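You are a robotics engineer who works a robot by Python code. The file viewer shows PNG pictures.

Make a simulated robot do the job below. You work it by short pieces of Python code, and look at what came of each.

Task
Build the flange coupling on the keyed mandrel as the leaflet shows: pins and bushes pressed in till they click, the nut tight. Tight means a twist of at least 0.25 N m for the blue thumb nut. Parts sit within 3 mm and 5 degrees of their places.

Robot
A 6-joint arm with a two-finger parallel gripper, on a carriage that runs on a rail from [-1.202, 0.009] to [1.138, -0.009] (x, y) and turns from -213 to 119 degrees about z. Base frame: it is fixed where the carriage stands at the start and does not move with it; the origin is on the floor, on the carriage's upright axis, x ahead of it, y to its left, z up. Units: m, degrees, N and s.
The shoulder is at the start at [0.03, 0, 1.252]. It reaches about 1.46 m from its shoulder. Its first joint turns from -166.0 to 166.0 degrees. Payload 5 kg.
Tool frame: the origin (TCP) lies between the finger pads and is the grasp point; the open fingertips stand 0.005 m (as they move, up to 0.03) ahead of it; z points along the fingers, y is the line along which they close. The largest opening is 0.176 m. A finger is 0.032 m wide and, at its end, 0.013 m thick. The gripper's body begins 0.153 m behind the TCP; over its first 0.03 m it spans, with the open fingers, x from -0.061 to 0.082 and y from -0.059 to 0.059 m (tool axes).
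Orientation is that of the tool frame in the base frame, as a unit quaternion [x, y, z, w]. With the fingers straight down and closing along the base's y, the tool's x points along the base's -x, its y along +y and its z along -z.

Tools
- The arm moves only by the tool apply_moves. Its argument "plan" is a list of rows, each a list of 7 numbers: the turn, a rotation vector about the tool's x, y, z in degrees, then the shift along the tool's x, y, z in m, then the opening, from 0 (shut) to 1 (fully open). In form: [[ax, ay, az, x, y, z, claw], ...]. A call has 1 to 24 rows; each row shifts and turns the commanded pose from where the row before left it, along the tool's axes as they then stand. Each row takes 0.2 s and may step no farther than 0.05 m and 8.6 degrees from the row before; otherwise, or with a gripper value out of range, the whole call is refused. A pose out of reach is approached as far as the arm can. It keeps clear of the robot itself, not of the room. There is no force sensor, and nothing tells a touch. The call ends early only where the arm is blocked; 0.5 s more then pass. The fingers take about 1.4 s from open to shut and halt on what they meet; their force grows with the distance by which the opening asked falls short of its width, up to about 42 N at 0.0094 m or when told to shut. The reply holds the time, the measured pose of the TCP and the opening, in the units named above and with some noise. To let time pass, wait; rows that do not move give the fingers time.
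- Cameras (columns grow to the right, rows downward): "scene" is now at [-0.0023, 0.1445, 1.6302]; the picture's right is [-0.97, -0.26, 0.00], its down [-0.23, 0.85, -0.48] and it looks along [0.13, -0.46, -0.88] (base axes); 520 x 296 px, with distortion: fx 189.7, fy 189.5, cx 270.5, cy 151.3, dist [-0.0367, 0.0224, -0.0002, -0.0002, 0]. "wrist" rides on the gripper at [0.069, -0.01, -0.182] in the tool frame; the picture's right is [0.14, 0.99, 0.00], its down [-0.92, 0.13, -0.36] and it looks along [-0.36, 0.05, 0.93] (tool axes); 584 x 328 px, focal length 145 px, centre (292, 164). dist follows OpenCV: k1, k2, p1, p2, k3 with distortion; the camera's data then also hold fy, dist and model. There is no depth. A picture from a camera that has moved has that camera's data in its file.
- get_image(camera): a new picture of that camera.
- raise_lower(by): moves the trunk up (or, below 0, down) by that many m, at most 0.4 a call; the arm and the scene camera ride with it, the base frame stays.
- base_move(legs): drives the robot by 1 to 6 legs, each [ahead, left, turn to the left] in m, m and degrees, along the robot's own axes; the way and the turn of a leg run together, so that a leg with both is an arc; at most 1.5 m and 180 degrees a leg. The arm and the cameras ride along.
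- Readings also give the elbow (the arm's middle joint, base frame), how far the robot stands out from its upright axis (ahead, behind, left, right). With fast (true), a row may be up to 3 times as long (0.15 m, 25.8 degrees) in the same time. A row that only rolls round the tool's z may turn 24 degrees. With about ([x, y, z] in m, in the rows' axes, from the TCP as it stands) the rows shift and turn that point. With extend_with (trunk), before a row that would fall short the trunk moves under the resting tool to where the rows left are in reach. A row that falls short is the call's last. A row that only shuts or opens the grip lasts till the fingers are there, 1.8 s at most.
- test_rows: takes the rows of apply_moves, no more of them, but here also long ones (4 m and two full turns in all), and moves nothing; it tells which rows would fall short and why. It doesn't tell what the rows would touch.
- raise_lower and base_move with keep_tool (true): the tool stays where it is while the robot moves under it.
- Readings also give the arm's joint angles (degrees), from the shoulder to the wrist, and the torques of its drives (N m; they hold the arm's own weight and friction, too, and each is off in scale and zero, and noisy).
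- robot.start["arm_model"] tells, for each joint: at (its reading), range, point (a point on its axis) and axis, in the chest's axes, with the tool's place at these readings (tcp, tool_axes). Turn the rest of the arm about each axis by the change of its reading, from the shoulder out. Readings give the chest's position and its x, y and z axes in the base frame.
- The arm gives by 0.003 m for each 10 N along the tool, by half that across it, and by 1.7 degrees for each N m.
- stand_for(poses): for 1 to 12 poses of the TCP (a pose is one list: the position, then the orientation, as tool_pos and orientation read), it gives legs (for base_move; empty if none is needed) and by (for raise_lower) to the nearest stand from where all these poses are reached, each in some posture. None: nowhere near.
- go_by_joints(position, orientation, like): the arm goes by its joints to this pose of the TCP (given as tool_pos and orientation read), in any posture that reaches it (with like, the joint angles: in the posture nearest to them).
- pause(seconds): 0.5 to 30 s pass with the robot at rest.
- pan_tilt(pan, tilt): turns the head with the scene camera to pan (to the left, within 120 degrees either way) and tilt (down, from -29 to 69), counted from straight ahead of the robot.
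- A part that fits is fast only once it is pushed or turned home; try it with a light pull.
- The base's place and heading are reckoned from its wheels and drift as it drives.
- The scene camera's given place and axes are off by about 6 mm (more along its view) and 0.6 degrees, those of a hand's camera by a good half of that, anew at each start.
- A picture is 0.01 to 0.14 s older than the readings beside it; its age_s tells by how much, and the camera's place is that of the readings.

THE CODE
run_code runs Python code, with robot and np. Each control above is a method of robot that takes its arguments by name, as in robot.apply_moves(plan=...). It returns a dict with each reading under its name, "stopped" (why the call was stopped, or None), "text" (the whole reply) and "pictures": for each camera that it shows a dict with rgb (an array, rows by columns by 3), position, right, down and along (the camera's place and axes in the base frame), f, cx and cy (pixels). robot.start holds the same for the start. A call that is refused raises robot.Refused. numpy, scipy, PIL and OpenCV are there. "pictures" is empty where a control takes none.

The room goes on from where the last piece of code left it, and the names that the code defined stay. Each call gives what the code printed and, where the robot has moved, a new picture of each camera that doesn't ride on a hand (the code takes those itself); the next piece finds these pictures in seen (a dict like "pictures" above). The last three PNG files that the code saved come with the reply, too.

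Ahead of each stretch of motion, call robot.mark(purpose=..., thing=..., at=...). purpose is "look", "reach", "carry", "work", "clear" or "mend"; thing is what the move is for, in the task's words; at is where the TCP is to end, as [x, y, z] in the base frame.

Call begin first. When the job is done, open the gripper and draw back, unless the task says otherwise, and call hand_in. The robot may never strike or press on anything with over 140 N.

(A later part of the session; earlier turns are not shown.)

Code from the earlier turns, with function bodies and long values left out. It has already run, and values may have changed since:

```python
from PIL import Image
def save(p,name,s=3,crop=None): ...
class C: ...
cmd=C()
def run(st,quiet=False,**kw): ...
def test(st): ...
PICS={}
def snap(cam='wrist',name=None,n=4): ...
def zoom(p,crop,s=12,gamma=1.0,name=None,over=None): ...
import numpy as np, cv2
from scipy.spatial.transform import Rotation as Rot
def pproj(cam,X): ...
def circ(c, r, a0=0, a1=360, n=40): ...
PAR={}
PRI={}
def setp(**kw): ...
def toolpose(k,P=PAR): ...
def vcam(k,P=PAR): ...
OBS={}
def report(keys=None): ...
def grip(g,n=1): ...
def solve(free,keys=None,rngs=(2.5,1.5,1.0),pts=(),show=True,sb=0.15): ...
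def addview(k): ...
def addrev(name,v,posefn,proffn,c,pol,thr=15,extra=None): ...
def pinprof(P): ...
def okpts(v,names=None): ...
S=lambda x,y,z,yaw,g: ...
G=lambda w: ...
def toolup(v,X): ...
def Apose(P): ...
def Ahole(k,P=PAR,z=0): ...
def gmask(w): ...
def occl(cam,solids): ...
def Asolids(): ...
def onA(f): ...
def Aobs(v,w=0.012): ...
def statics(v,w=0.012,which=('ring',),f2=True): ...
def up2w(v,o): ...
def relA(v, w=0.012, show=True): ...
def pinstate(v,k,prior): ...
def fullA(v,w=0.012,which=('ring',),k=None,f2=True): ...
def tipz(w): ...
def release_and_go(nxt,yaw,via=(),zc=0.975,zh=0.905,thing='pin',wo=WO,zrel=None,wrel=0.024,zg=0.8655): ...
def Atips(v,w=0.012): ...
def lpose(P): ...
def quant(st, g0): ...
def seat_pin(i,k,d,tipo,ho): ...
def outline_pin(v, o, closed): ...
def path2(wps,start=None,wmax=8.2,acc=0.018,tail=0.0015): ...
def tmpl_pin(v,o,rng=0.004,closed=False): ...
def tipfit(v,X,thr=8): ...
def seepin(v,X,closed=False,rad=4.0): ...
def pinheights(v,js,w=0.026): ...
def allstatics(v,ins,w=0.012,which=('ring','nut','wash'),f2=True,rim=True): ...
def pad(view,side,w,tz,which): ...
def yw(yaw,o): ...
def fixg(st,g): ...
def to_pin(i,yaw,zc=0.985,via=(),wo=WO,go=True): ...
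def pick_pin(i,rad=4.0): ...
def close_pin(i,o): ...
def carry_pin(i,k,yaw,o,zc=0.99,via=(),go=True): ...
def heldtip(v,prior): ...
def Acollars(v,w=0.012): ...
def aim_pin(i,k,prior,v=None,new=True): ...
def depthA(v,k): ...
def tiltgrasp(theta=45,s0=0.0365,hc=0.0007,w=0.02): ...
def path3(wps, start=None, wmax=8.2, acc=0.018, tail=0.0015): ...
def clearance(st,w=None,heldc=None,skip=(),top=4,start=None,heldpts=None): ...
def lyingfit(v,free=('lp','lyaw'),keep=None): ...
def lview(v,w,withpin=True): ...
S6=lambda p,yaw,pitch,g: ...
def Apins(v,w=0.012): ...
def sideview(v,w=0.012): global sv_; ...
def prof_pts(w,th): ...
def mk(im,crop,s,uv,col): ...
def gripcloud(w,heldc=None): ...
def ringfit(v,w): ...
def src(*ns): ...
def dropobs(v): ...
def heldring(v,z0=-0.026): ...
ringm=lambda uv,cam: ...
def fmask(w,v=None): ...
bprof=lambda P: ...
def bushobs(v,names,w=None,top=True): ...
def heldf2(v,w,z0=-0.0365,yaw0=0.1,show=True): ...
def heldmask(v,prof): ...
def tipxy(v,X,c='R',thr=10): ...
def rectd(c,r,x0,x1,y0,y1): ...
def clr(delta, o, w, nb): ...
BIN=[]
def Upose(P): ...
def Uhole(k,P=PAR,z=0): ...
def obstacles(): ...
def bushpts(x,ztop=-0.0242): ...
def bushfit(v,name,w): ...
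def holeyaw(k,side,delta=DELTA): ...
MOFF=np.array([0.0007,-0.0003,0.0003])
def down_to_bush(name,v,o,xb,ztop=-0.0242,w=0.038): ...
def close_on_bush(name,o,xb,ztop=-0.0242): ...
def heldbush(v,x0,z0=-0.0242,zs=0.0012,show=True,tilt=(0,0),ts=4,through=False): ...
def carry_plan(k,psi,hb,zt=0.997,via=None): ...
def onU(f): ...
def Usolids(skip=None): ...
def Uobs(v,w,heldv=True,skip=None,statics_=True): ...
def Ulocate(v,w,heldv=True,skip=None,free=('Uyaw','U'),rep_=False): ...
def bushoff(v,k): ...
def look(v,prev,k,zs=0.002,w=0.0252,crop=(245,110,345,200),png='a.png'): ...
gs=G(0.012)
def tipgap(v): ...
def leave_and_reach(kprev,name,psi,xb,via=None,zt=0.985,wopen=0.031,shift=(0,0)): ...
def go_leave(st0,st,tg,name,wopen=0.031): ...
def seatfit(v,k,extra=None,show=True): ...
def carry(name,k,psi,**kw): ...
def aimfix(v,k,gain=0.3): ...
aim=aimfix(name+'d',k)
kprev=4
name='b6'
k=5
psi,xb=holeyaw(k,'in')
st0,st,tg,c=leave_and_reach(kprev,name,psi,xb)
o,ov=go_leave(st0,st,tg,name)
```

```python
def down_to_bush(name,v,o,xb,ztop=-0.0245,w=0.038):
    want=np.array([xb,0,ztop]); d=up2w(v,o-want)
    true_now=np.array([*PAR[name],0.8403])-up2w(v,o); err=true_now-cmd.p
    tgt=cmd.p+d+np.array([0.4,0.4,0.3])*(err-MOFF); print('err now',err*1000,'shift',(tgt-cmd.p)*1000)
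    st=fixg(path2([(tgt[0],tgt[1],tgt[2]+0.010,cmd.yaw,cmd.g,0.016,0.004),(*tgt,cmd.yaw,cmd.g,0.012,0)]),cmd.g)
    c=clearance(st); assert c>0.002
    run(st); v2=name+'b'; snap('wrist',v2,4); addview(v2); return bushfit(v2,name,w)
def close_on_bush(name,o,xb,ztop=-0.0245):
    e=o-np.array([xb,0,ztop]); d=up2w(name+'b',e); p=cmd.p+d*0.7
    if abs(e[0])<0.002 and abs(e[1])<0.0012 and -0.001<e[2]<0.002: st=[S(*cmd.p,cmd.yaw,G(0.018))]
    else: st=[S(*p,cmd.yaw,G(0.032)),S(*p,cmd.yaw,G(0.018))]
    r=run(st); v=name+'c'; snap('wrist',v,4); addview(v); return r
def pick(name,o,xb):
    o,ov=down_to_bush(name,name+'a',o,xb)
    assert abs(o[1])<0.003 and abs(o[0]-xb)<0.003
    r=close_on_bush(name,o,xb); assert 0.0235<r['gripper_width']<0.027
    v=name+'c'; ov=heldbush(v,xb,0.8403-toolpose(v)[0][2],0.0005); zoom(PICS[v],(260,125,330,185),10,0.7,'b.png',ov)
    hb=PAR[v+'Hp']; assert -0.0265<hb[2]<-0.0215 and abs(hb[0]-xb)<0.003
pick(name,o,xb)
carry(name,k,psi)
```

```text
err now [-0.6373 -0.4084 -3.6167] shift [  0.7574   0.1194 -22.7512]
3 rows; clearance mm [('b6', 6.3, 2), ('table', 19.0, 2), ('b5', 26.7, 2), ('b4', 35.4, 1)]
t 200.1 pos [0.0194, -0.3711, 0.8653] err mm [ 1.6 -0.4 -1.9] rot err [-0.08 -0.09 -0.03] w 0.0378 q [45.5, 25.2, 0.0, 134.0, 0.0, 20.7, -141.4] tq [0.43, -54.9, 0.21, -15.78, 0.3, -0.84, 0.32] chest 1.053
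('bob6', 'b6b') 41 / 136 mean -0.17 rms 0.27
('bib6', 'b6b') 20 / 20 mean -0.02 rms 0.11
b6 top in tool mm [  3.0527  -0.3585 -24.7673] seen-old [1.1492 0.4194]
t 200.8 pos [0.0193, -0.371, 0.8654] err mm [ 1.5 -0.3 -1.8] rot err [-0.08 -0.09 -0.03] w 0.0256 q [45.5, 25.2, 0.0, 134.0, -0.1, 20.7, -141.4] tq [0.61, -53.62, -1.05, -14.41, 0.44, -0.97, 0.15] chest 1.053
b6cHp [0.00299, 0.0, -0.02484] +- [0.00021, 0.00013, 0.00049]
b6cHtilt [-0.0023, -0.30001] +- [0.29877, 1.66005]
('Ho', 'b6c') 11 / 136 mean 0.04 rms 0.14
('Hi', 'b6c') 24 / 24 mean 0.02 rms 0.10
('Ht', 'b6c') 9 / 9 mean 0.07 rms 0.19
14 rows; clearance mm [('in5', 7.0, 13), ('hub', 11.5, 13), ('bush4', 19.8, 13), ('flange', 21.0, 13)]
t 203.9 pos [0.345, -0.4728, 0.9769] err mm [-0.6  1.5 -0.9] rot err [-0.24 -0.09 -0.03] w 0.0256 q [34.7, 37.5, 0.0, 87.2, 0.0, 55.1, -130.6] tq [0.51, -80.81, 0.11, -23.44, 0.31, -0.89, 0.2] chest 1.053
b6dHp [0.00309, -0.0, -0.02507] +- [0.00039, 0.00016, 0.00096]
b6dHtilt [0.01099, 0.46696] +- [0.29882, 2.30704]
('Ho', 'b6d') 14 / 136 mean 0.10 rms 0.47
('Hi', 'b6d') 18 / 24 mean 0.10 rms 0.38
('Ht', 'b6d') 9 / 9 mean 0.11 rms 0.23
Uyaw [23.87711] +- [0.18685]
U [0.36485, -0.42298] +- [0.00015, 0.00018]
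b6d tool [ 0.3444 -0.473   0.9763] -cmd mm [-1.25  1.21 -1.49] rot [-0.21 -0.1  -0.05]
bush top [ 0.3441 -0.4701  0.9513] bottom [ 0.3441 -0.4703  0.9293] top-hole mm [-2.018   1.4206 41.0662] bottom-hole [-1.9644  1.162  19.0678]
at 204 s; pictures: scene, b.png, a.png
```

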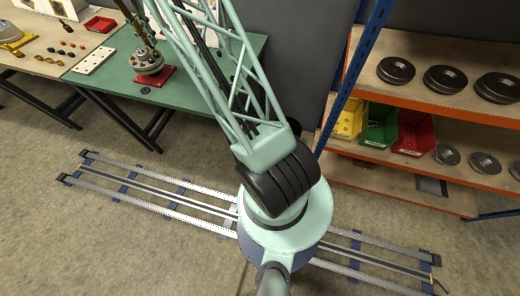

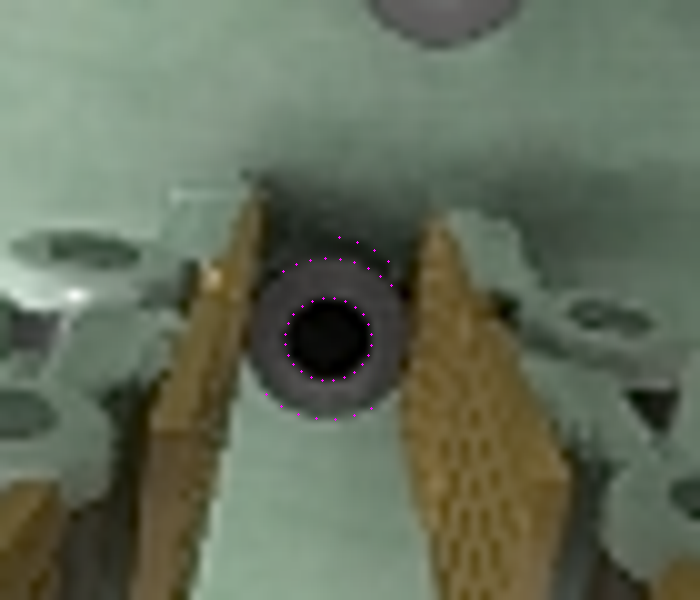

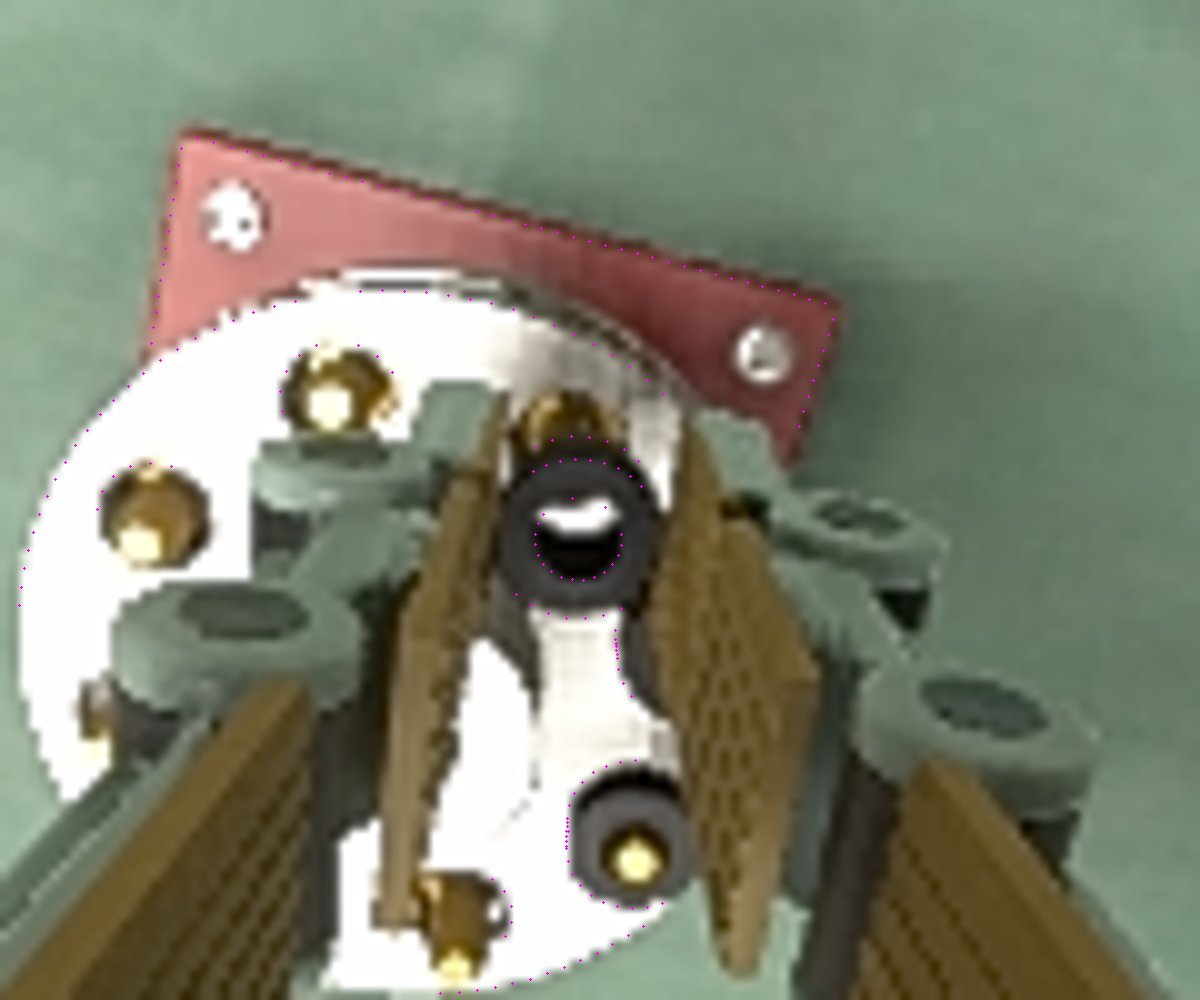

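```python
for j in (6,7):
    q,n=tipxy(name+'d',Uhole(j,z=0.015)); print('pin',j,'tip-hole mm',(q-Uhole(j)[:2])*1000,n)
def thread(name,k,off=(0,0),gain=0.4):
    aim=aimfix(name+'d',k,gain)+np.array(off); g=cmd.g; print('shift',(aim-cmd.p[:2])*1000); zs=0.9208-PAR[name+'cHp'][2]
    st=fixg(path2([(aim[0],aim[1],cmd.p[2]-0.003,cmd.yaw,g,0.004,0.001),(aim[0],aim[1],zs+0.009,cmd.yaw,g,0.006,0.002),(aim[0],aim[1],zs,cmd.yaw,g,0.004,0)],tail=0),g); clearance(st,w=0.0254,skip=(f'in{k}',))
    r=run(st); t=look(name+'e',name+'c',k,zs=0.0005); tipgap(name+'e'); return aim,zs
aim,zs=thread(name,k)
```

```text
pin 6 tip-hole mm [ 0.1119 -2.9764] 16
pin 7 tip-hole mm [-1.2816 -1.3366] 16
shift [ 1.2392 -0.8156]
7 rows; clearance mm [('flange', 5.4, 6), ('bush4', 5.5, 5), ('in6', 7.6, 4), ('hub', 8.0, 2)]
t 205.6 pos [0.3477, -0.4746, 0.9462] err mm [0.8 0.5 0.6] rot err [-0.08 -0.09  0.14] w 0.0256 q [34.6, 39.3, 0.0, 87.9, -0.1, 52.8, -130.5] tq [-2.74, -75.61, -0.57, -23.58, 1.7, -3.21, 0.33] chest 1.0531
b6eHp [0.00322, -3e-05, -0.02484] +- [0.00021, 0.00014, 0.00049]
b6eHtilt [0.00801, 1.36325] +- [0.29891, 1.67532]
('Ho', 'b6e') 12 / 136 mean 0.16 rms 0.32
('Hi', 'b6e') 24 / 24 mean -0.16 rms 0.23
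('Ht', 'b6e') 9 / 9 mean -0.21 rms 0.37
Uyaw [23.91874] +- [0.20435]
U [0.36489, -0.42282] +- [0.00015, 0.00017]
b6e tool [ 0.3468 -0.4742  0.9465] -cmd mm [-0.08  0.91  0.85] rot [-0.12  0.05  0.05]
bush top [ 0.3464 -0.471   0.9216] bottom [ 0.3465 -0.4716  0.8997] top-hole mm [ 0.2591  0.3383 11.4432] bottom-hole [  0.2951  -0.2279 -10.5495]
tip over top mm 2.8  side 0.17 n 16
at 206 s; pictures: scene, a.png
```

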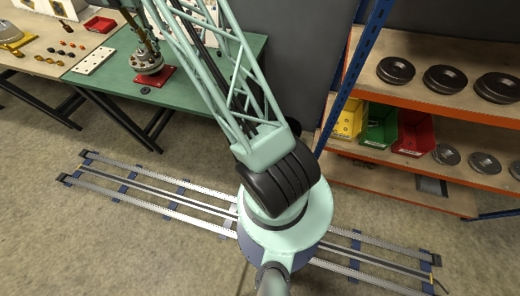

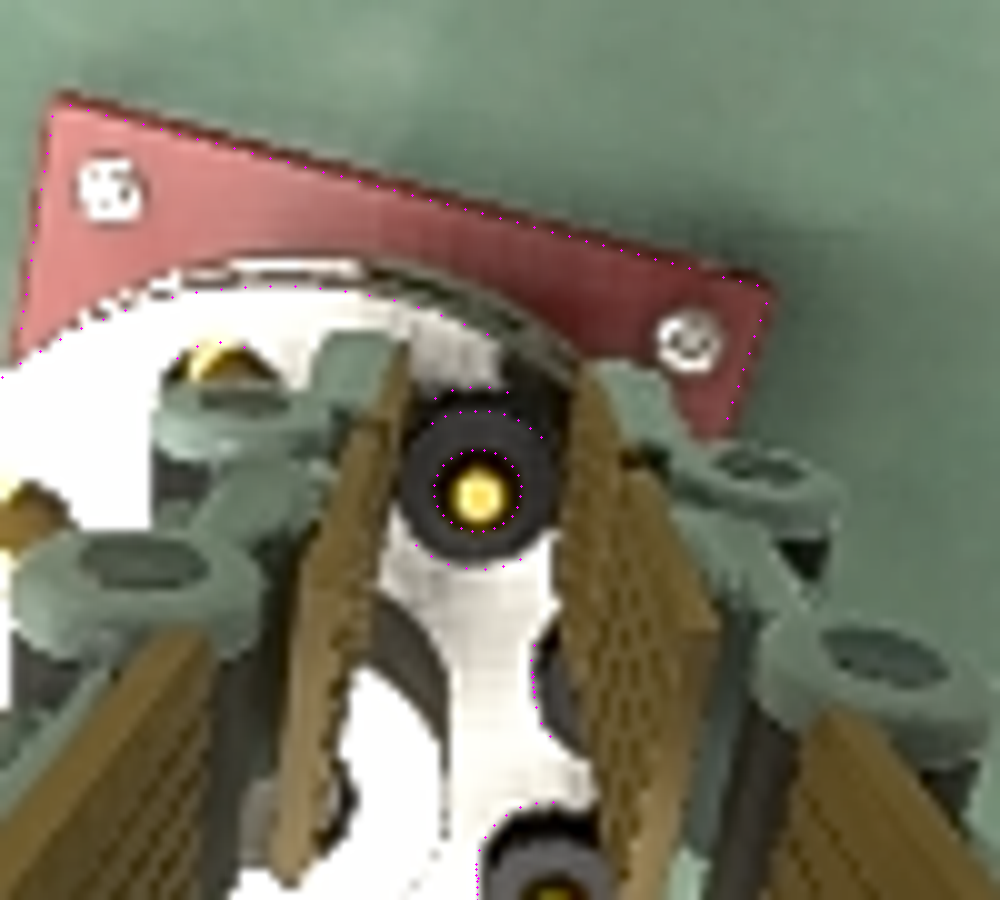

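```python
def presspull(name,k,aim):
    z0=toolpose(name+'e')[0][2]; z0=min(z0,0.9208-PAR[name+'cHp'][2]+0.0005)-0.0005
    robot.mark(purpose='work',thing='bush',at=[float(aim[0]),float(aim[1]),float(z0)])
    r=run([S(aim[0],aim[1],z0-d,cmd.yaw,gs) for d in (0.001,0.004,0.007,0.010,0.0118)]); tp=r['joint torques'][1]
    snap('wrist',name+'f',6); addview(name+'f')
    r=run([S(aim[0],aim[1],z0+d,cmd.yaw,gs) for d in (-0.006,0.0,0.0028,0.0038)])
    snap('wrist',name+'h',6); addview(name+'h'); hb=PAR[name+'cHp']
    for v in (name+'f',name+'h'):
        ov=heldbush(v,hb[0],hb[2],0.0005,show=False); print(v,'held',PAR[v+'Hp']*1000); ov+=Ulocate(v,0.0254,skip=k); bushoff(v,k); tipgap(v)
    zoom(PICS[v],(245,110,345,200),10,0.8,'a.png',ov)
    print('j2 hover %.1f seat %.1f press %.1f pull %.1f'%(PICS[name+'d']['read']['joint torques'][1],PICS[name+'e']['read']['joint torques'][1],tp,r['joint torques'][1]))
presspull(name,k,aim)
```

```text
t 206.8 pos [0.3452, -0.4749, 0.9449] err mm [-1.7  0.2 11.1] rot err [ 0.01 -0.16  0.14] w 0.0256 q [34.7, 39.4, 0.0, 87.9, 0.0, 52.7, -130.8] tq [-1.98, -50.23, -0.71, -13.46, 1.31, -2.98, 0.24] chest 1.0529
t 207.7 pos [0.3478, -0.4732, 0.9471] err mm [ 0.9  1.9 -2.3] rot err [-0.17  0.15  0.14] w 0.0253 q [34.5, 39.2, 0.0, 87.9, -0.4, 52.9, -130.4] tq [-0.11, -86.99, -0.28, -25.01, 1.01, -1.85, 0.24] chest 1.0518
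b6f held [  3.1604  -0.0651 -24.8199]
Uyaw [24.0607] +- [0.20545]
U [0.36473, -0.42286] +- [0.00015, 0.00017]
b6f tool [ 0.3467 -0.4745  0.9453] -cmd mm [-0.15  0.6  11.45] rot [-0.07 -0.01  0.17]
bush top [ 0.3464 -0.4714  0.9205] bottom [ 0.3465 -0.4721  0.8985] top-hole mm [ 0.2923  0.0748 10.2721] bottom-hole [  0.3734  -0.6259 -11.7166]
tip over top mm 4.3  side -0.06 n 16
b6h held [  3.2357  -0.0657 -24.8159]
Uyaw [24.11809] +- [0.20925]
U [0.36491, -0.42264] +- [0.00015, 0.00017]
b6h tool [ 0.347  -0.474   0.9463] -cmd mm [ 0.13  1.07 -3.09] rot [-0.26  0.24  0.13]
bush top [ 0.3466 -0.4709  0.9215] bottom [ 0.3466 -0.472   0.8995] top-hole mm [ 0.232   0.3334 11.3191] bottom-hole [  0.2581  -0.8163 -10.6508]
tip over top mm 2.4  side 0.15 n 16
j2 hover -80.8 seat -75.6 press -50.2 pull -87.0
at 208 s; pictures: scene, a.png
```

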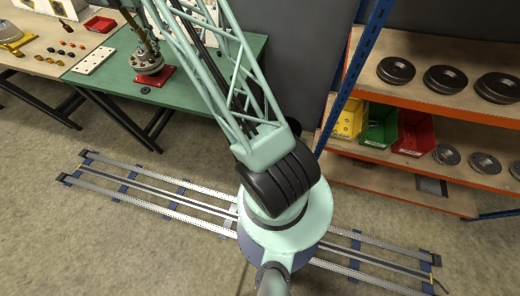

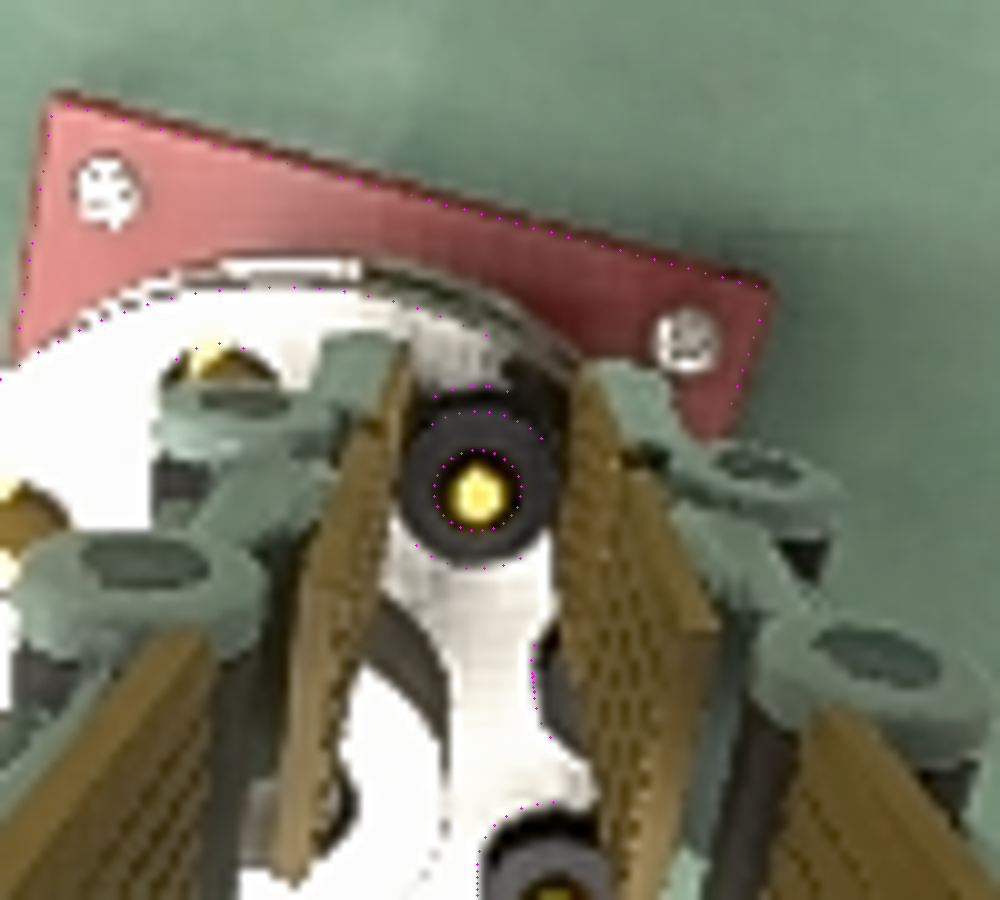

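```python
UY={'b7a':23.32,'b8d':23.28,'b7d':23.3,'b6d':23.88,'F7':23.3}; uy=PAR['Uyaw'].copy(); ims=[]
for v in ('b8d','b7d','b6d'):
    PAR['Uyaw']=np.array([UY[v]]); cam=vcam(v)
    for j in (6,7):
        c=pproj(cam,Uhole(j,z=0.007)[None])[0].astype(int); crop=(c[0]-12,c[1]-12,c[0]+12,c[1]+12)
        ims.append(zoom(PICS[v],crop,18,2.0,None,[pproj(cam,circ(Uhole(j),0.0103,n=40)[0]),pproj(cam,circ(Uhole(j,z=0.015),0.003,n=20)[0])]))
PAR['Uyaw']=uy
Image.fromarray(np.vstack([np.hstack(ims[0::2]),np.hstack(ims[1::2])])).save('a.png')
```

```text
at 208 s; pictures: a.png
```

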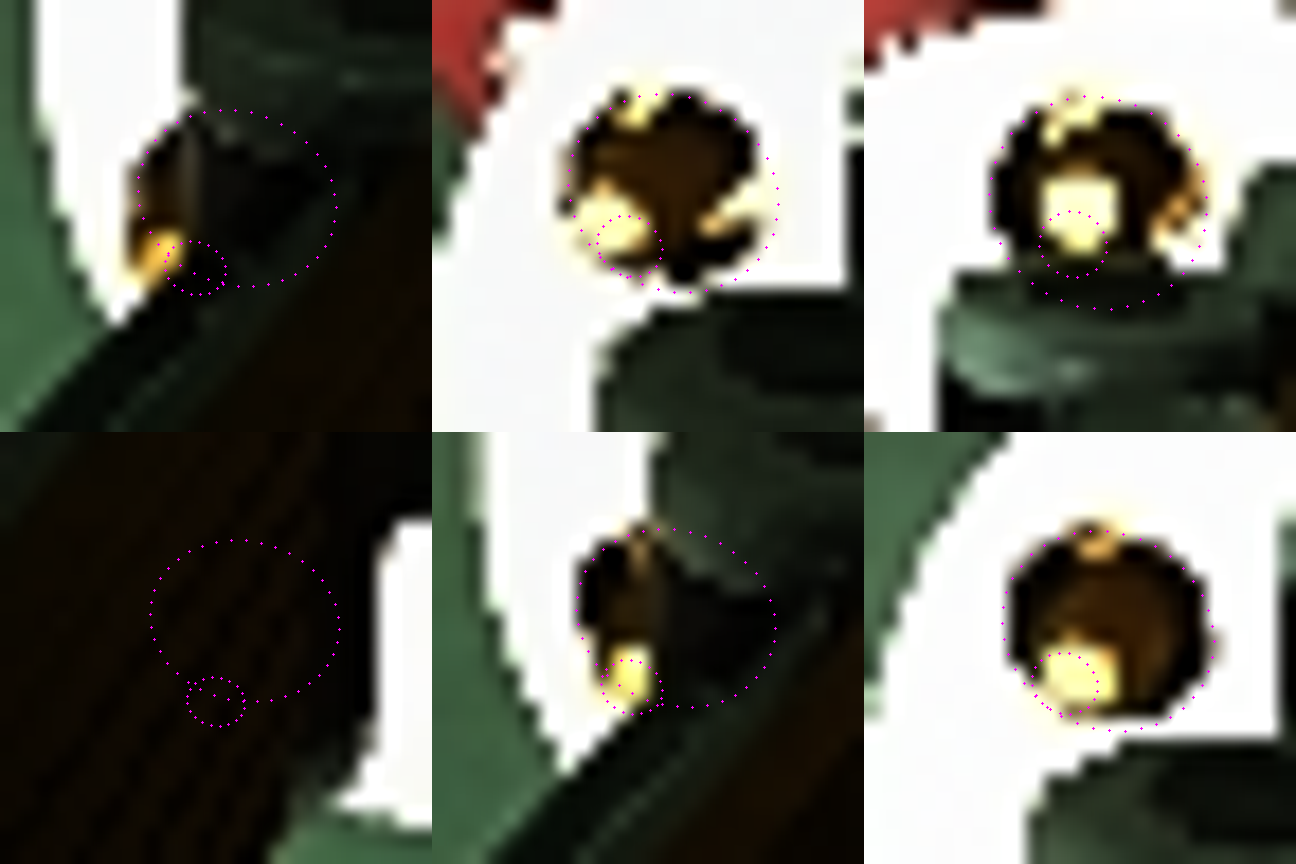

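```python
setp(Ayaw=23.35)
for j in (6,5,4):
    setp(_l=[0,0,0.001]); PRI['_l']=(np.array([0,0,0.001]),np.array([4,4,0.001]))
    def pose(P,j=j):
        M=Rot.from_rotvec([P['_l'][0],P['_l'][1],0],degrees=True).as_matrix(); return Ahole(j,P)+M@np.array([0,0,-0.011+P['_l'][2]]),M
    ks=[]
    oth=[(Ahole(q),[(0.006,0),(0.006,0.036)]) for q in range(8) if q!=j]
    addrev('pl','b7a',pose,lambda P:[(0.006,0.034)]+pinprof(P)[6:],'B',1,20,lambda uv,X,cam:~occl(cam,oth)(uv)&(X[:,2]>0.9145)&(uv[:,0]>2)); ks.append(('pl','b7a'))
    fm=fmask(0.075,'R0')
    addrev('pl','R0',pose,lambda P:pinprof(P)[5:],'B',1,20,lambda uv,X,cam:fm(uv)&~occl(cam,oth)(uv)&(X[:,2]>0.899)); ks.append(('pl','R0'))
    for k_ in ks: OBS[k_]['sb']=0.3
    solve(['_l'],ks,(3,2,1)); report(ks); t,M=pose(PAR); print(j,'tip offset mm',(t+M@[0,0,0.0455]-Ahole(j))*1000)
    if j==6:
        zoom(PICS['b7a'],(0,170,70,225),14,0.9,'a.png',okpts('b7a',('pl',))); zoom(PICS['R0'],(320,200,380,270),12,0.9,'b.png',okpts('R0',('pl',)))
    for k_ in ks: OBS.pop(k_)
```

```text
_l [4.47117, -0.97133, 0.00123] +- [0.784, 2.88079, 0.00064]
('pl', 'b7a') 16 / 96 mean 0.14 rms 0.19
('pl', 'R0') 0 / 96 mean 0.00 rms 0.00
6 tip offset mm [-0.6051 -2.7852 35.6157]
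_l [1.06394, -0.86563, 0.00082] +- [0.74671, 2.6033, 0.00064]
('pl', 'b7a') 21 / 96 mean 0.53 rms 0.61
('pl', 'R0') 0 / 96 mean 0.00 rms 0.00
5 tip offset mm [-0.5336 -0.6559 35.3132]
_l [0.66251, -0.19415, 0.00151] +- [0.4725, 2.40313, 0.00064]
('pl', 'b7a') 34 / 96 mean 0.14 rms 0.20
('pl', 'R0') 0 / 96 mean 0.00 rms 0.00
4 tip offset mm [-0.122  -0.4164 36.0105]
at 208 s; pictures: a.png, b.png
```

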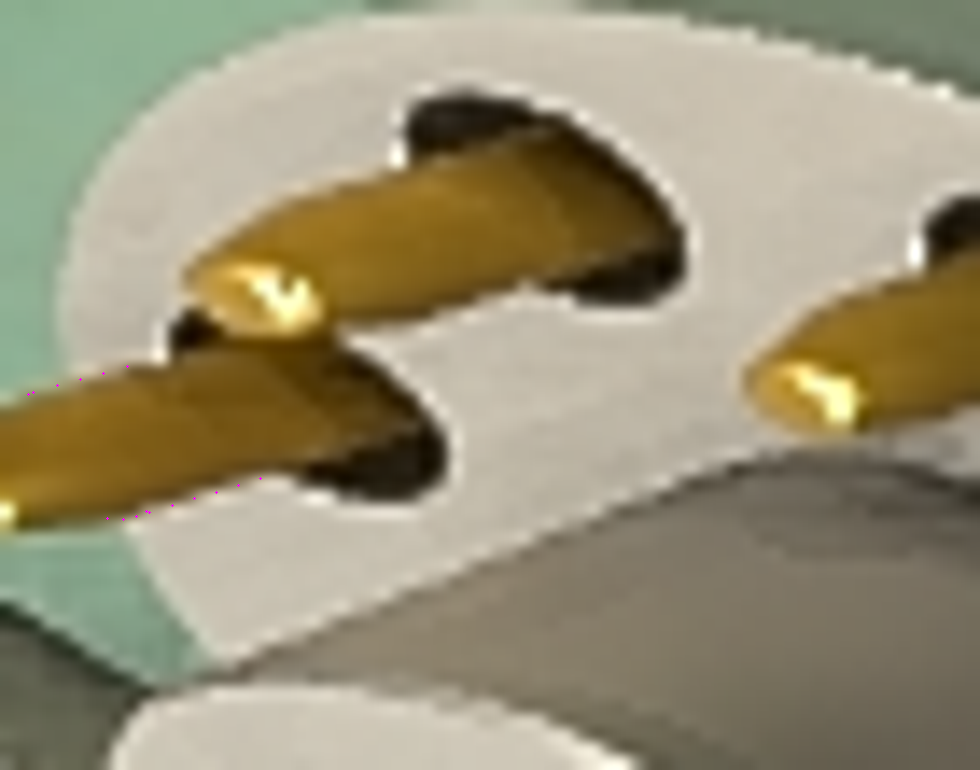

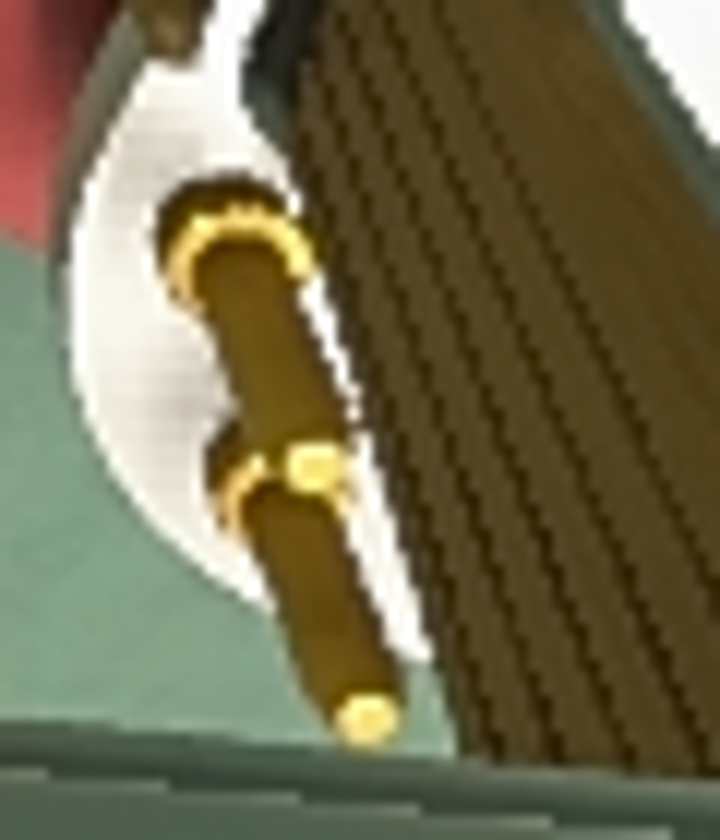

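```python
ims=[]; rows=[]
for v in ('P6c','P2c','P1c','L7','L9','R0','R3'):
    cam=vcam(v); row=[]
    for j in (6,7,5):
        X=Ahole(j,z=0.0355); c=pproj(cam,Ahole(j,z=0.02)[None])[0].astype(int); crop=(c[0]-18,c[1]-18,c[0]+18,c[1]+18)
        if min(crop)<0 or crop[2]>584 or crop[3]>328: row.append(np.zeros((252,252,3),np.uint8)); continue
        row.append(zoom(PICS[v],crop,7,1.3,None,[pproj(cam,circ(Ahole(j),0.009,n=24)[0]),pproj(cam,circ(X,0.003,n=12)[0])]))
    ims.append(np.vstack(row))
Image.fromarray(np.hstack(ims)).save('a.png')
```

```text
at 208 s; pictures: a.png
```

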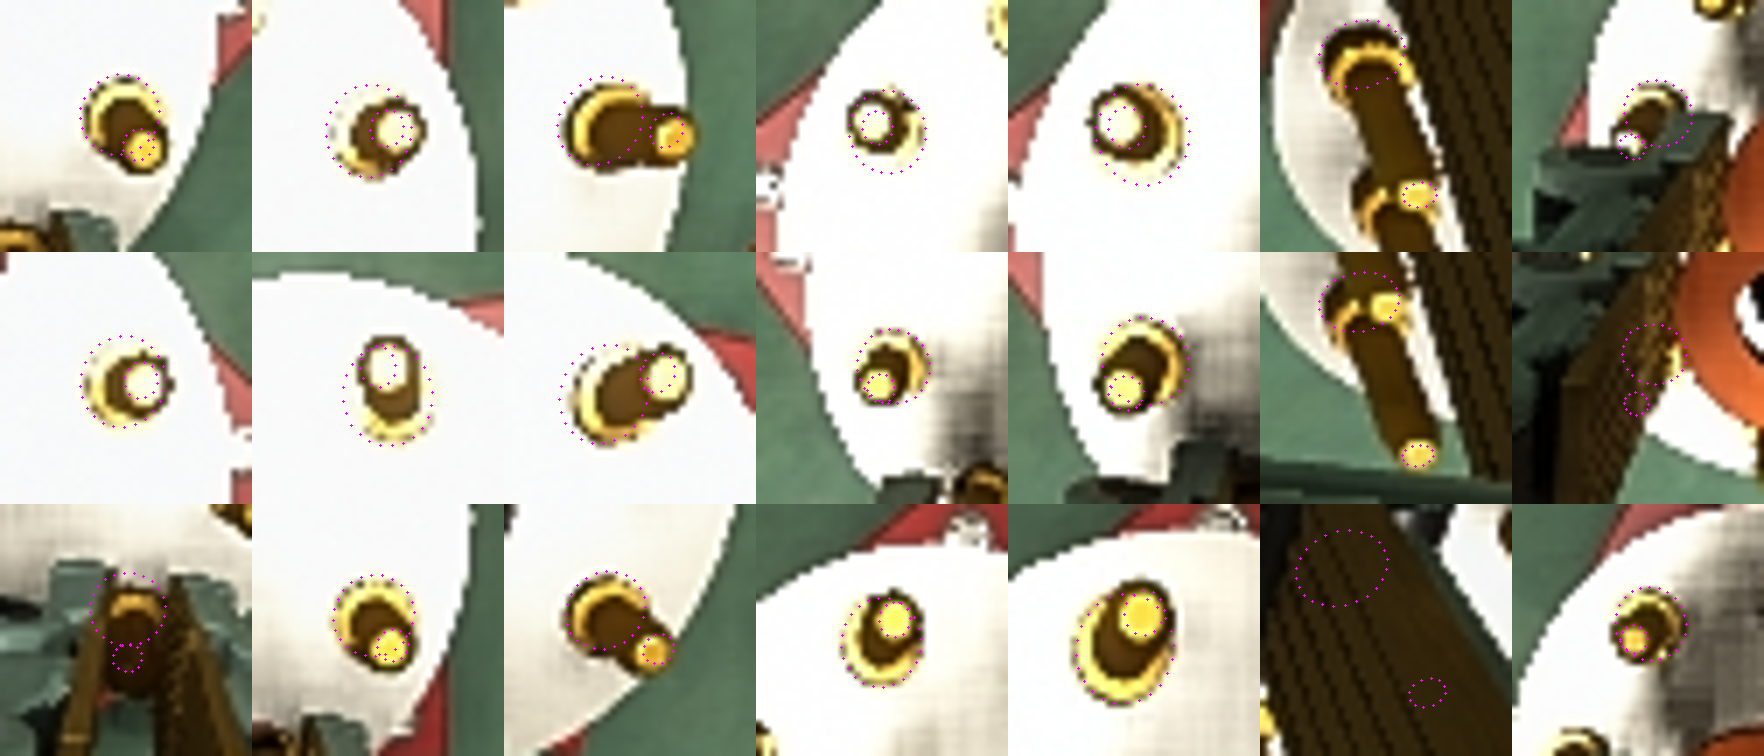

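```python
uy=PAR['Uyaw'].copy(); ims=[]
for v,ya in (('b8d',23.28),('b8e',23.28),('b7d',23.3),('b7e',23.3),('b6d',23.88)):
    PAR['Uyaw']=np.array([ya]); cam=vcam(v); row=[]
    for j in (2,1,0):
        c=pproj(cam,Uhole(j,z=0.007)[None])[0].astype(int); crop=(c[0]-12,c[1]-12,c[0]+12,c[1]+12)
        row.append(zoom(PICS[v],crop,12,2.0,None,[pproj(cam,circ(Uhole(j),0.0103,n=40)[0]),pproj(cam,circ(Uhole(j,z=0.015),0.003,n=20)[0])]))
    ims.append(np.vstack(row))
PAR['Uyaw']=uy
Image.fromarray(np.hstack(ims)).save('a.png')
ims=[]
for v in ('R3','R4','R5','R6'):
    cam=vcam(v); row=[]
    for j in (6,2):
        c=pproj(cam,Ahole(j,z=0.02)[None])[0].astype(int); crop=(c[0]-16,c[1]-16,c[0]+16,c[1]+16)
        row.append(zoom(PICS[v],crop,11,0.8,None,[pproj(cam,circ(Ahole(j),0.009,n=24)[0]),pproj(cam,circ(Ahole(j,z=0.0355),0.003,n=12)[0])]))
    ims.append(np.vstack(row))
Image.fromarray(np.hstack(ims)).save('b.png')
```

```text
at 208 s; pictures: a.png, b.png
```

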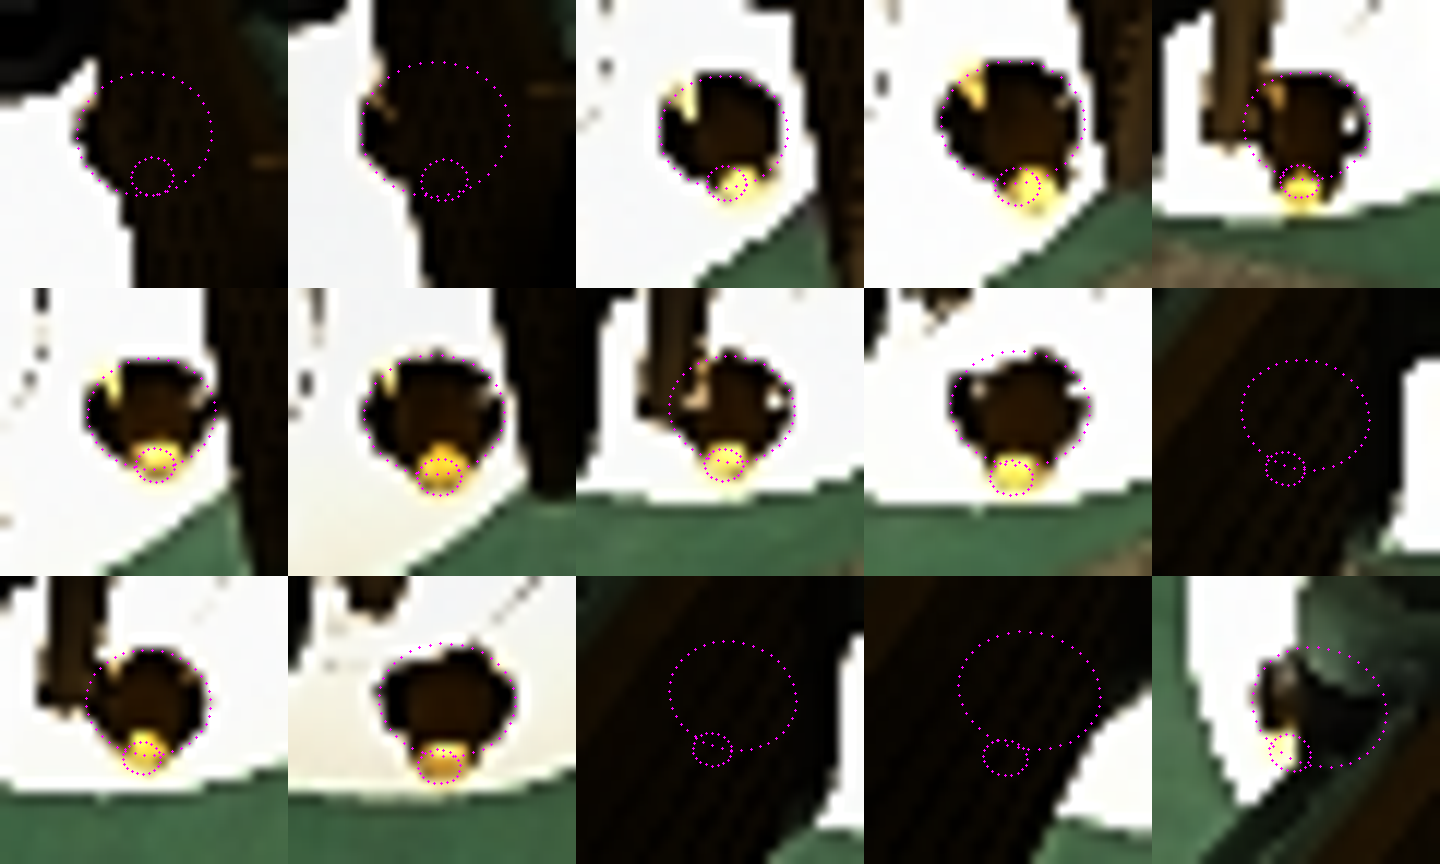

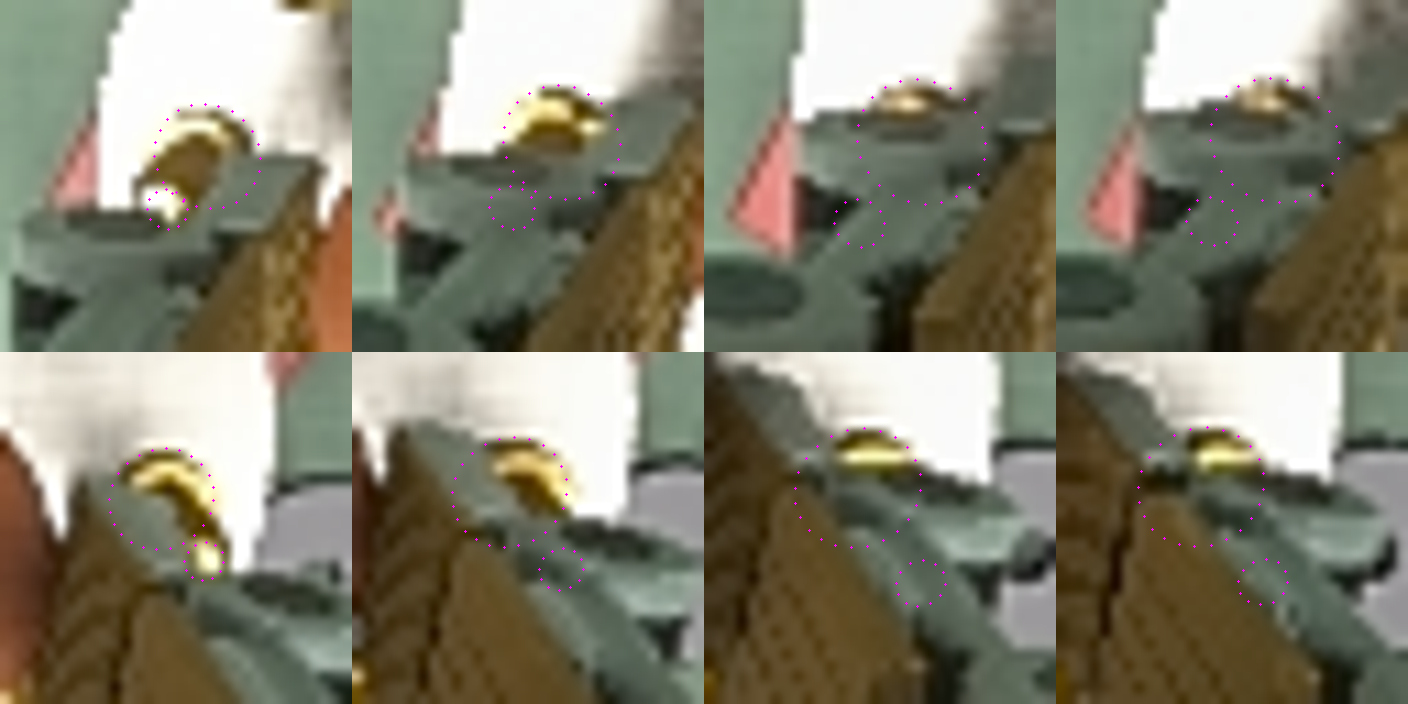

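```python
BIN.append(5); lastv=name+'h'; print(PAR['Uyaw'],PAR['U'])
for d in (10,15,20):
    print(d,{k_:round(v_*1000,1) for k_,v_ in clr(d,0.006,0.024,(0.006,0.0126)).items()})
a6=PAR['Uyaw'][0]+270; psi=a6-180+15; print(psi)
lean6=np.array([-0.0001,-0.0017]); tg=Uhole(6)[:2]+lean6-yw(psi,[0.006,0,0])[:2]
p0=cmd.p.copy(); zr=toolpose(lastv)[0][2]-0.0003; go=G(0.031)
st0=[S(p0[0],p0[1],zr,cmd.yaw,go)]*2
st=path2([(p0[0],p0[1],0.972,cmd.yaw,go,0.018,0.008),(p0[0]+0.022,p0[1]-0.004,0.972,cmd.yaw+17,G(0.024),0.02,0.01),(tg[0],tg[1],0.967,psi,G(0.024),0.02,0)],start=st0[-1])
st=quant(st,go); clearance(st,start=st0[-1],skip=('bush5',)); clearance(st[1:],start=st[0]); test(st0+st)
for s in st: print(np.round(s,4))
clearance([S(tg[0],tg[1],0.9435,psi,G(0.024))],start=st[-1],top=5)
```

```text
[24.1181] [ 0.3649 -0.4226]
10 {'hub': np.float64(15.3), '+': np.float64(7.9), '-': np.float64(1.6)}
15 {'hub': np.float64(14.2), '+': np.float64(8.5), '-': np.float64(3.1)}
20 {'hub': np.float64(12.9), '+': np.float64(8.8), '-': np.float64(4.8)}
129.11808736211322
12 rows; clearance mm [('in6', 5.1, 0), ('bush4', 5.7, 0), ('hub', 7.9, 1), ('flange', 7.9, 0)]
11 rows; clearance mm [('hub', 7.9, 0), ('in6', 8.6, 0), ('bush5', 10.0, 0), ('bush4', 11.4, 0)]
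14 every row is in reach
[ 0.3469 -0.4751  0.9598 96.35    0.      0.1761]
[ 0.3494 -0.4755  0.9705 98.3319  0.      0.1761]
[  0.3535  -0.4763   0.9719 101.4648   0.       0.1761]
[  0.3576  -0.477    0.972  104.6717   0.       0.1364]
[  0.3618  -0.4777   0.972  107.8829   0.       0.1364]
[  0.366   -0.4782   0.9717 111.0941   0.       0.1364]
[  0.3702  -0.4783   0.9713 114.3054   0.       0.1364]
[  0.3744  -0.4782   0.9706 117.5166   0.       0.1364]
[  0.3787  -0.4778   0.9697 120.7278   0.       0.1364]
[  0.383   -0.4773   0.9686 123.939    0.       0.1364]
[  0.3872  -0.4768   0.9676 127.1498   0.       0.1364]
[  0.3898  -0.4765   0.967  129.1181   0.       0.1364]
1 rows; clearance mm [('flange', 3.3, 0), ('bush5', 3.8, 0), ('in6', 4.9, 0), ('in7', 9.6, 0), ('in5', 10.4, 0)]
at 208 s; pictures: scene
```

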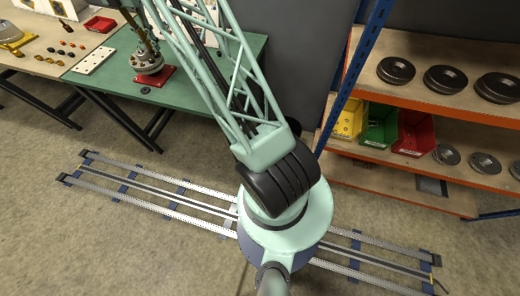

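```python
st=path2([(p0[0],p0[1],0.972,cmd.yaw,go,0.018,0.008),(p0[0]+0.022,p0[1]-0.004,0.972,cmd.yaw+17,G(0.024),0.04,0.01),(tg[0],tg[1],0.967,psi,G(0.024),0.04,0)],start=st0[-1])
st=quant(st,go); clearance(st,start=st0[-1],skip=('bush5',)); assert clearance(st[1:],start=st[0])>0.004
robot.mark(purpose='clear',thing='bush',at=[float(p0[0]),float(p0[1]),0.972])
r=run(st0); assert r['gripper_width']>0.029
robot.mark(purpose='mend',thing='leaning pin',at=[float(tg[0]),float(tg[1]),0.9435])
r=run(st); v='Q6a'; snap('wrist',v,8); addview(v); ov=Ulocate(v,0.024,heldv=False)
q,n=tipxy(v,Uhole(6,z=0.015)+[0,-0.002,0]); print('tip-hole',(q-Uhole(6)[:2])*1000,n, 'in tool',toolup(v,[*q,0.925])*1000)
cam=vcam(v); zoom(PICS[v],(245,110,345,200),10,1.0,'a.png',ov+[pproj(cam,circ([*q,0.9252],0.003,n=20)[0]),pproj(cam,circ(Uhole(6),0.0103)[0])])
```

```text
8 rows; clearance mm [('in6', 5.1, 0), ('bush4', 5.7, 0), ('flange', 7.9, 0), ('hub', 7.9, 1)]
7 rows; clearance mm [('hub', 7.9, 0), ('in6', 8.2, 0), ('bush5', 9.6, 0), ('bush4', 11.1, 0)]
t 208.7 pos [0.3471, -0.4735, 0.9444] err mm [ 0.2  1.6 -1.6] rot err [-0.07 -0.25  0.14] w 0.0314 q [34.7, 39.2, 0.0, 88.2, 0.1, 52.3, -130.8] tq [0.76, -81.59, 0.19, -22.47, 0.49, -0.97, 0.34] chest 1.052
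t 210.7 pos [0.3904, -0.476, 0.9651] err mm [ 0.6  0.5 -1.9] rot err [0.1  0.21 0.06] w 0.0238 q [33.1, 41.4, 0.0, 80.7, -0.1, 58.1, -161.9] tq [0.21, -85.3, 0.54, -24.19, 0.31, -0.9, 0.26] chest 1.052
Uyaw [24.18907] +- [0.16248]
U [0.36471, -0.42258] +- [0.00019, 0.00018]
Q6a tool [ 0.39   -0.4758  0.9663] -cmd mm [ 0.12  0.66 -0.72] rot [0.03 0.17 0.04]
tip-hole [-0.1648 -3.5544] 16 in tool [  4.224    1.696  -41.2938]
at 211 s; pictures: scene, a.png
```

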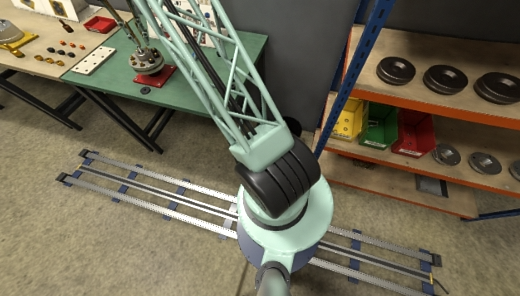

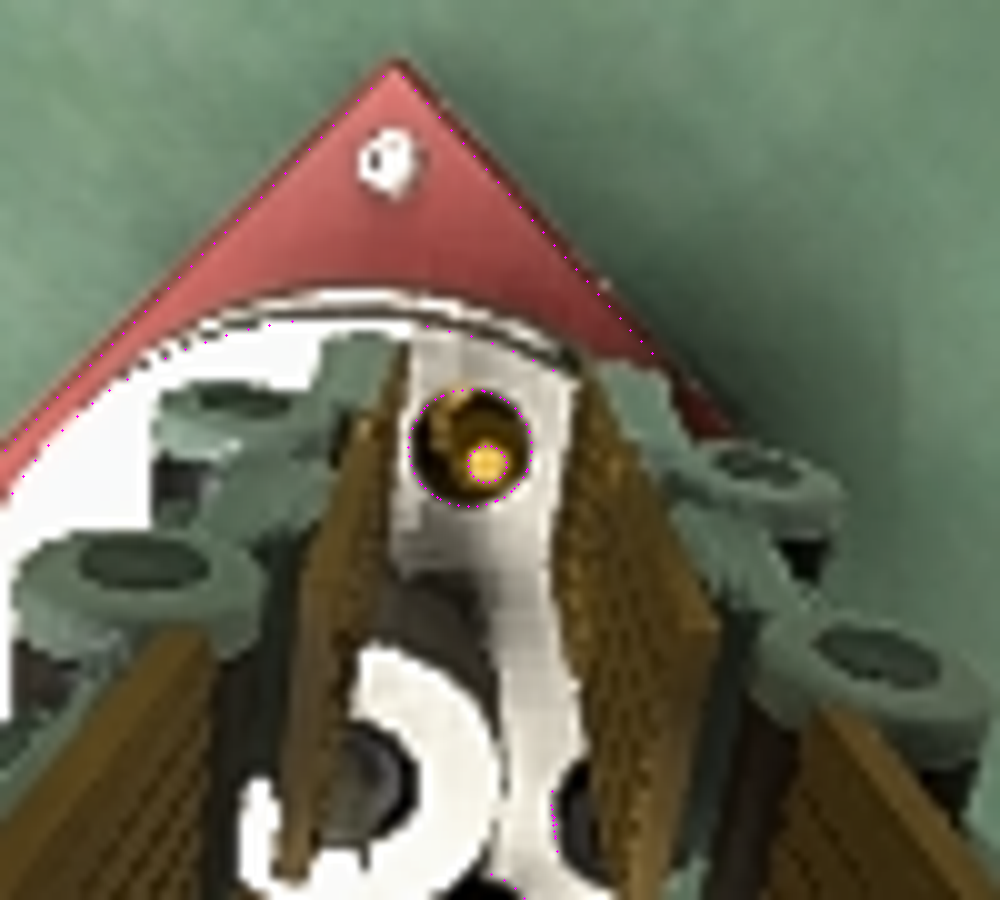

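```python
ho=toolup('Q6a',Uhole(6,z=0.007)); print(ho*1000)
d=up2w('Q6a',[ho[0]-0.007,ho[1],0]); tq=cmd.p+d; tq[2]=0.9442
st=fixg(path2([(tq[0],tq[1],0.957,cmd.yaw,cmd.g,0.01,0.003),(*tq,cmd.yaw,cmd.g,0.008,0)]),cmd.g); clearance(st,top=5)
r=run(st)
def pinlook(v,k,w,guess=(0,0)):
    snap('wrist',v,8); addview(v); ov=Ulocate(v,w,heldv=False)
    q,n=tipxy(v,Uhole(k,z=0.015)+[*guess,0]); print('tip-hole',(q-Uhole(k)[:2])*1000,n,'tip in tool',toolup(v,[*q,0.9252])*1000,'hole in tool',toolup(v,Uhole(k))*1000)
    cam=vcam(v); zoom(PICS[v],(255,120,335,190),12,1.0,'a.png',ov+[pproj(cam,circ([*q,0.9252],0.003,n=20)[0]),pproj(cam,circ(Uhole(k),0.0103)[0])]); return q-Uhole(k)[:2]
e=pinlook('Q6b',6,0.024,(0,-0.003))
```

```text
[  6.8574  -0.6918 -49.0954]
4 rows; clearance mm [('flange', 4.0, 3), ('bush5', 4.3, 1), ('in6', 5.6, 1), ('in7', 8.9, 1), ('in5', 10.9, 1)]
t 211.7 pos [0.3902, -0.475, 0.9432] err mm [-0.3  1.1 -1. ] rot err [ 0.05  0.1  -0.04] w 0.0238 q [33.1, 42.2, 0.0, 81.9, 0.0, 56.0, -161.8] tq [0.78, -86.07, 0.37, -21.89, 0.26, -0.97, 0.31] chest 1.052
Uyaw [24.29488] +- [0.151]
U [0.36478, -0.4226] +- [0.00019, 0.00018]
Q6b tool [ 0.3899 -0.475   0.9447] -cmd mm [-0.52  1.09  0.45] rot [ 0.01  0.05 -0.07]
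tip-hole [-0.1151 -3.2767] 16 tip in tool [  3.8138   1.8917 -19.4579] hole in tool [  6.2766  -0.2695 -34.4584]
at 212 s; pictures: scene, a.png
```

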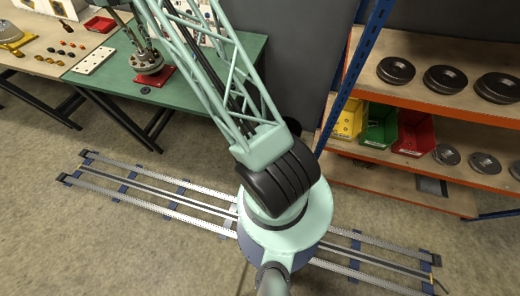

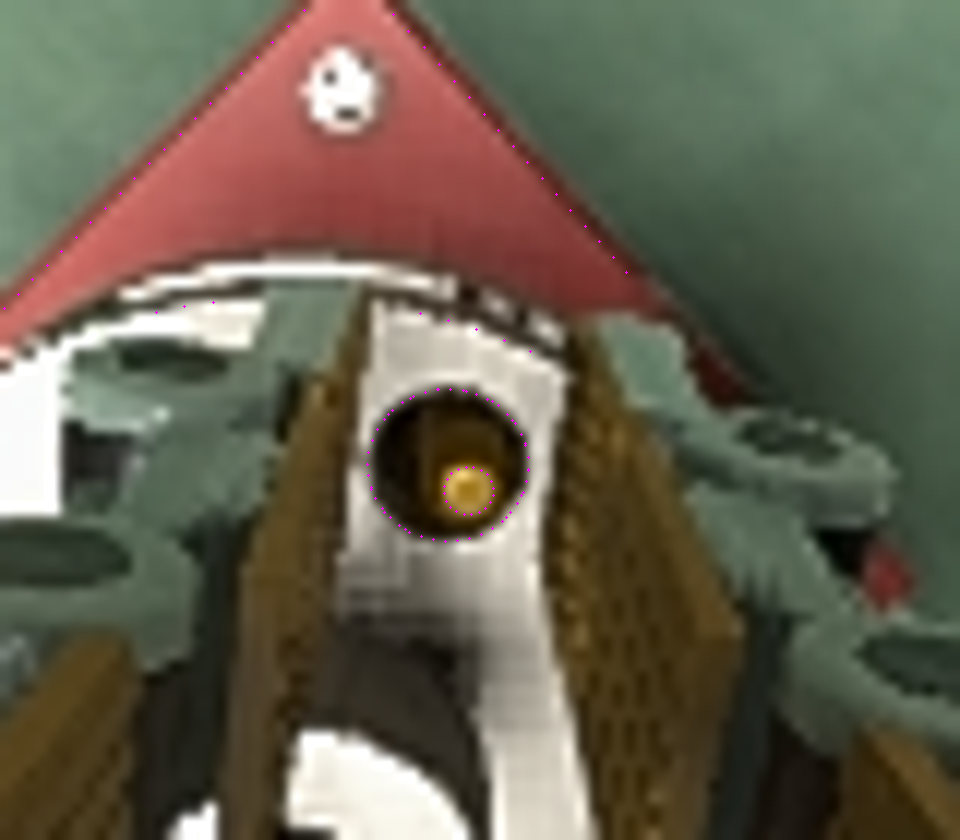

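```python
r=grip(G(0.003))
e=pinlook('Q6c',6,0.012,(0.001,-0.002))
```

```text
t 212.5 pos [0.3902, -0.4749, 0.9432] err mm [-0.3  1.2 -1. ] rot err [-0.   -0.   -0.04] w 0.0118 q [33.1, 42.2, 0.0, 81.9, 0.0, 55.9, -161.8] tq [0.89, -85.72, 0.38, -23.82, 0.54, -1.06, 0.18] chest 1.052
Uyaw [24.26878] +- [0.29319]
U [0.36484, -0.42263] +- [0.00021, 0.00021]
Q6c tool [ 0.3899 -0.475   0.9448] -cmd mm [-0.53  1.14  0.57] rot [ 0.02 -0.05 -0.13]
tip-hole [ 1.7894 -1.7244] 16 tip in tool [  3.7306  -0.5107 -19.5669] hole in tool [  6.2008  -0.1917 -34.566 ]
at 213 s; pictures: scene, a.png
```

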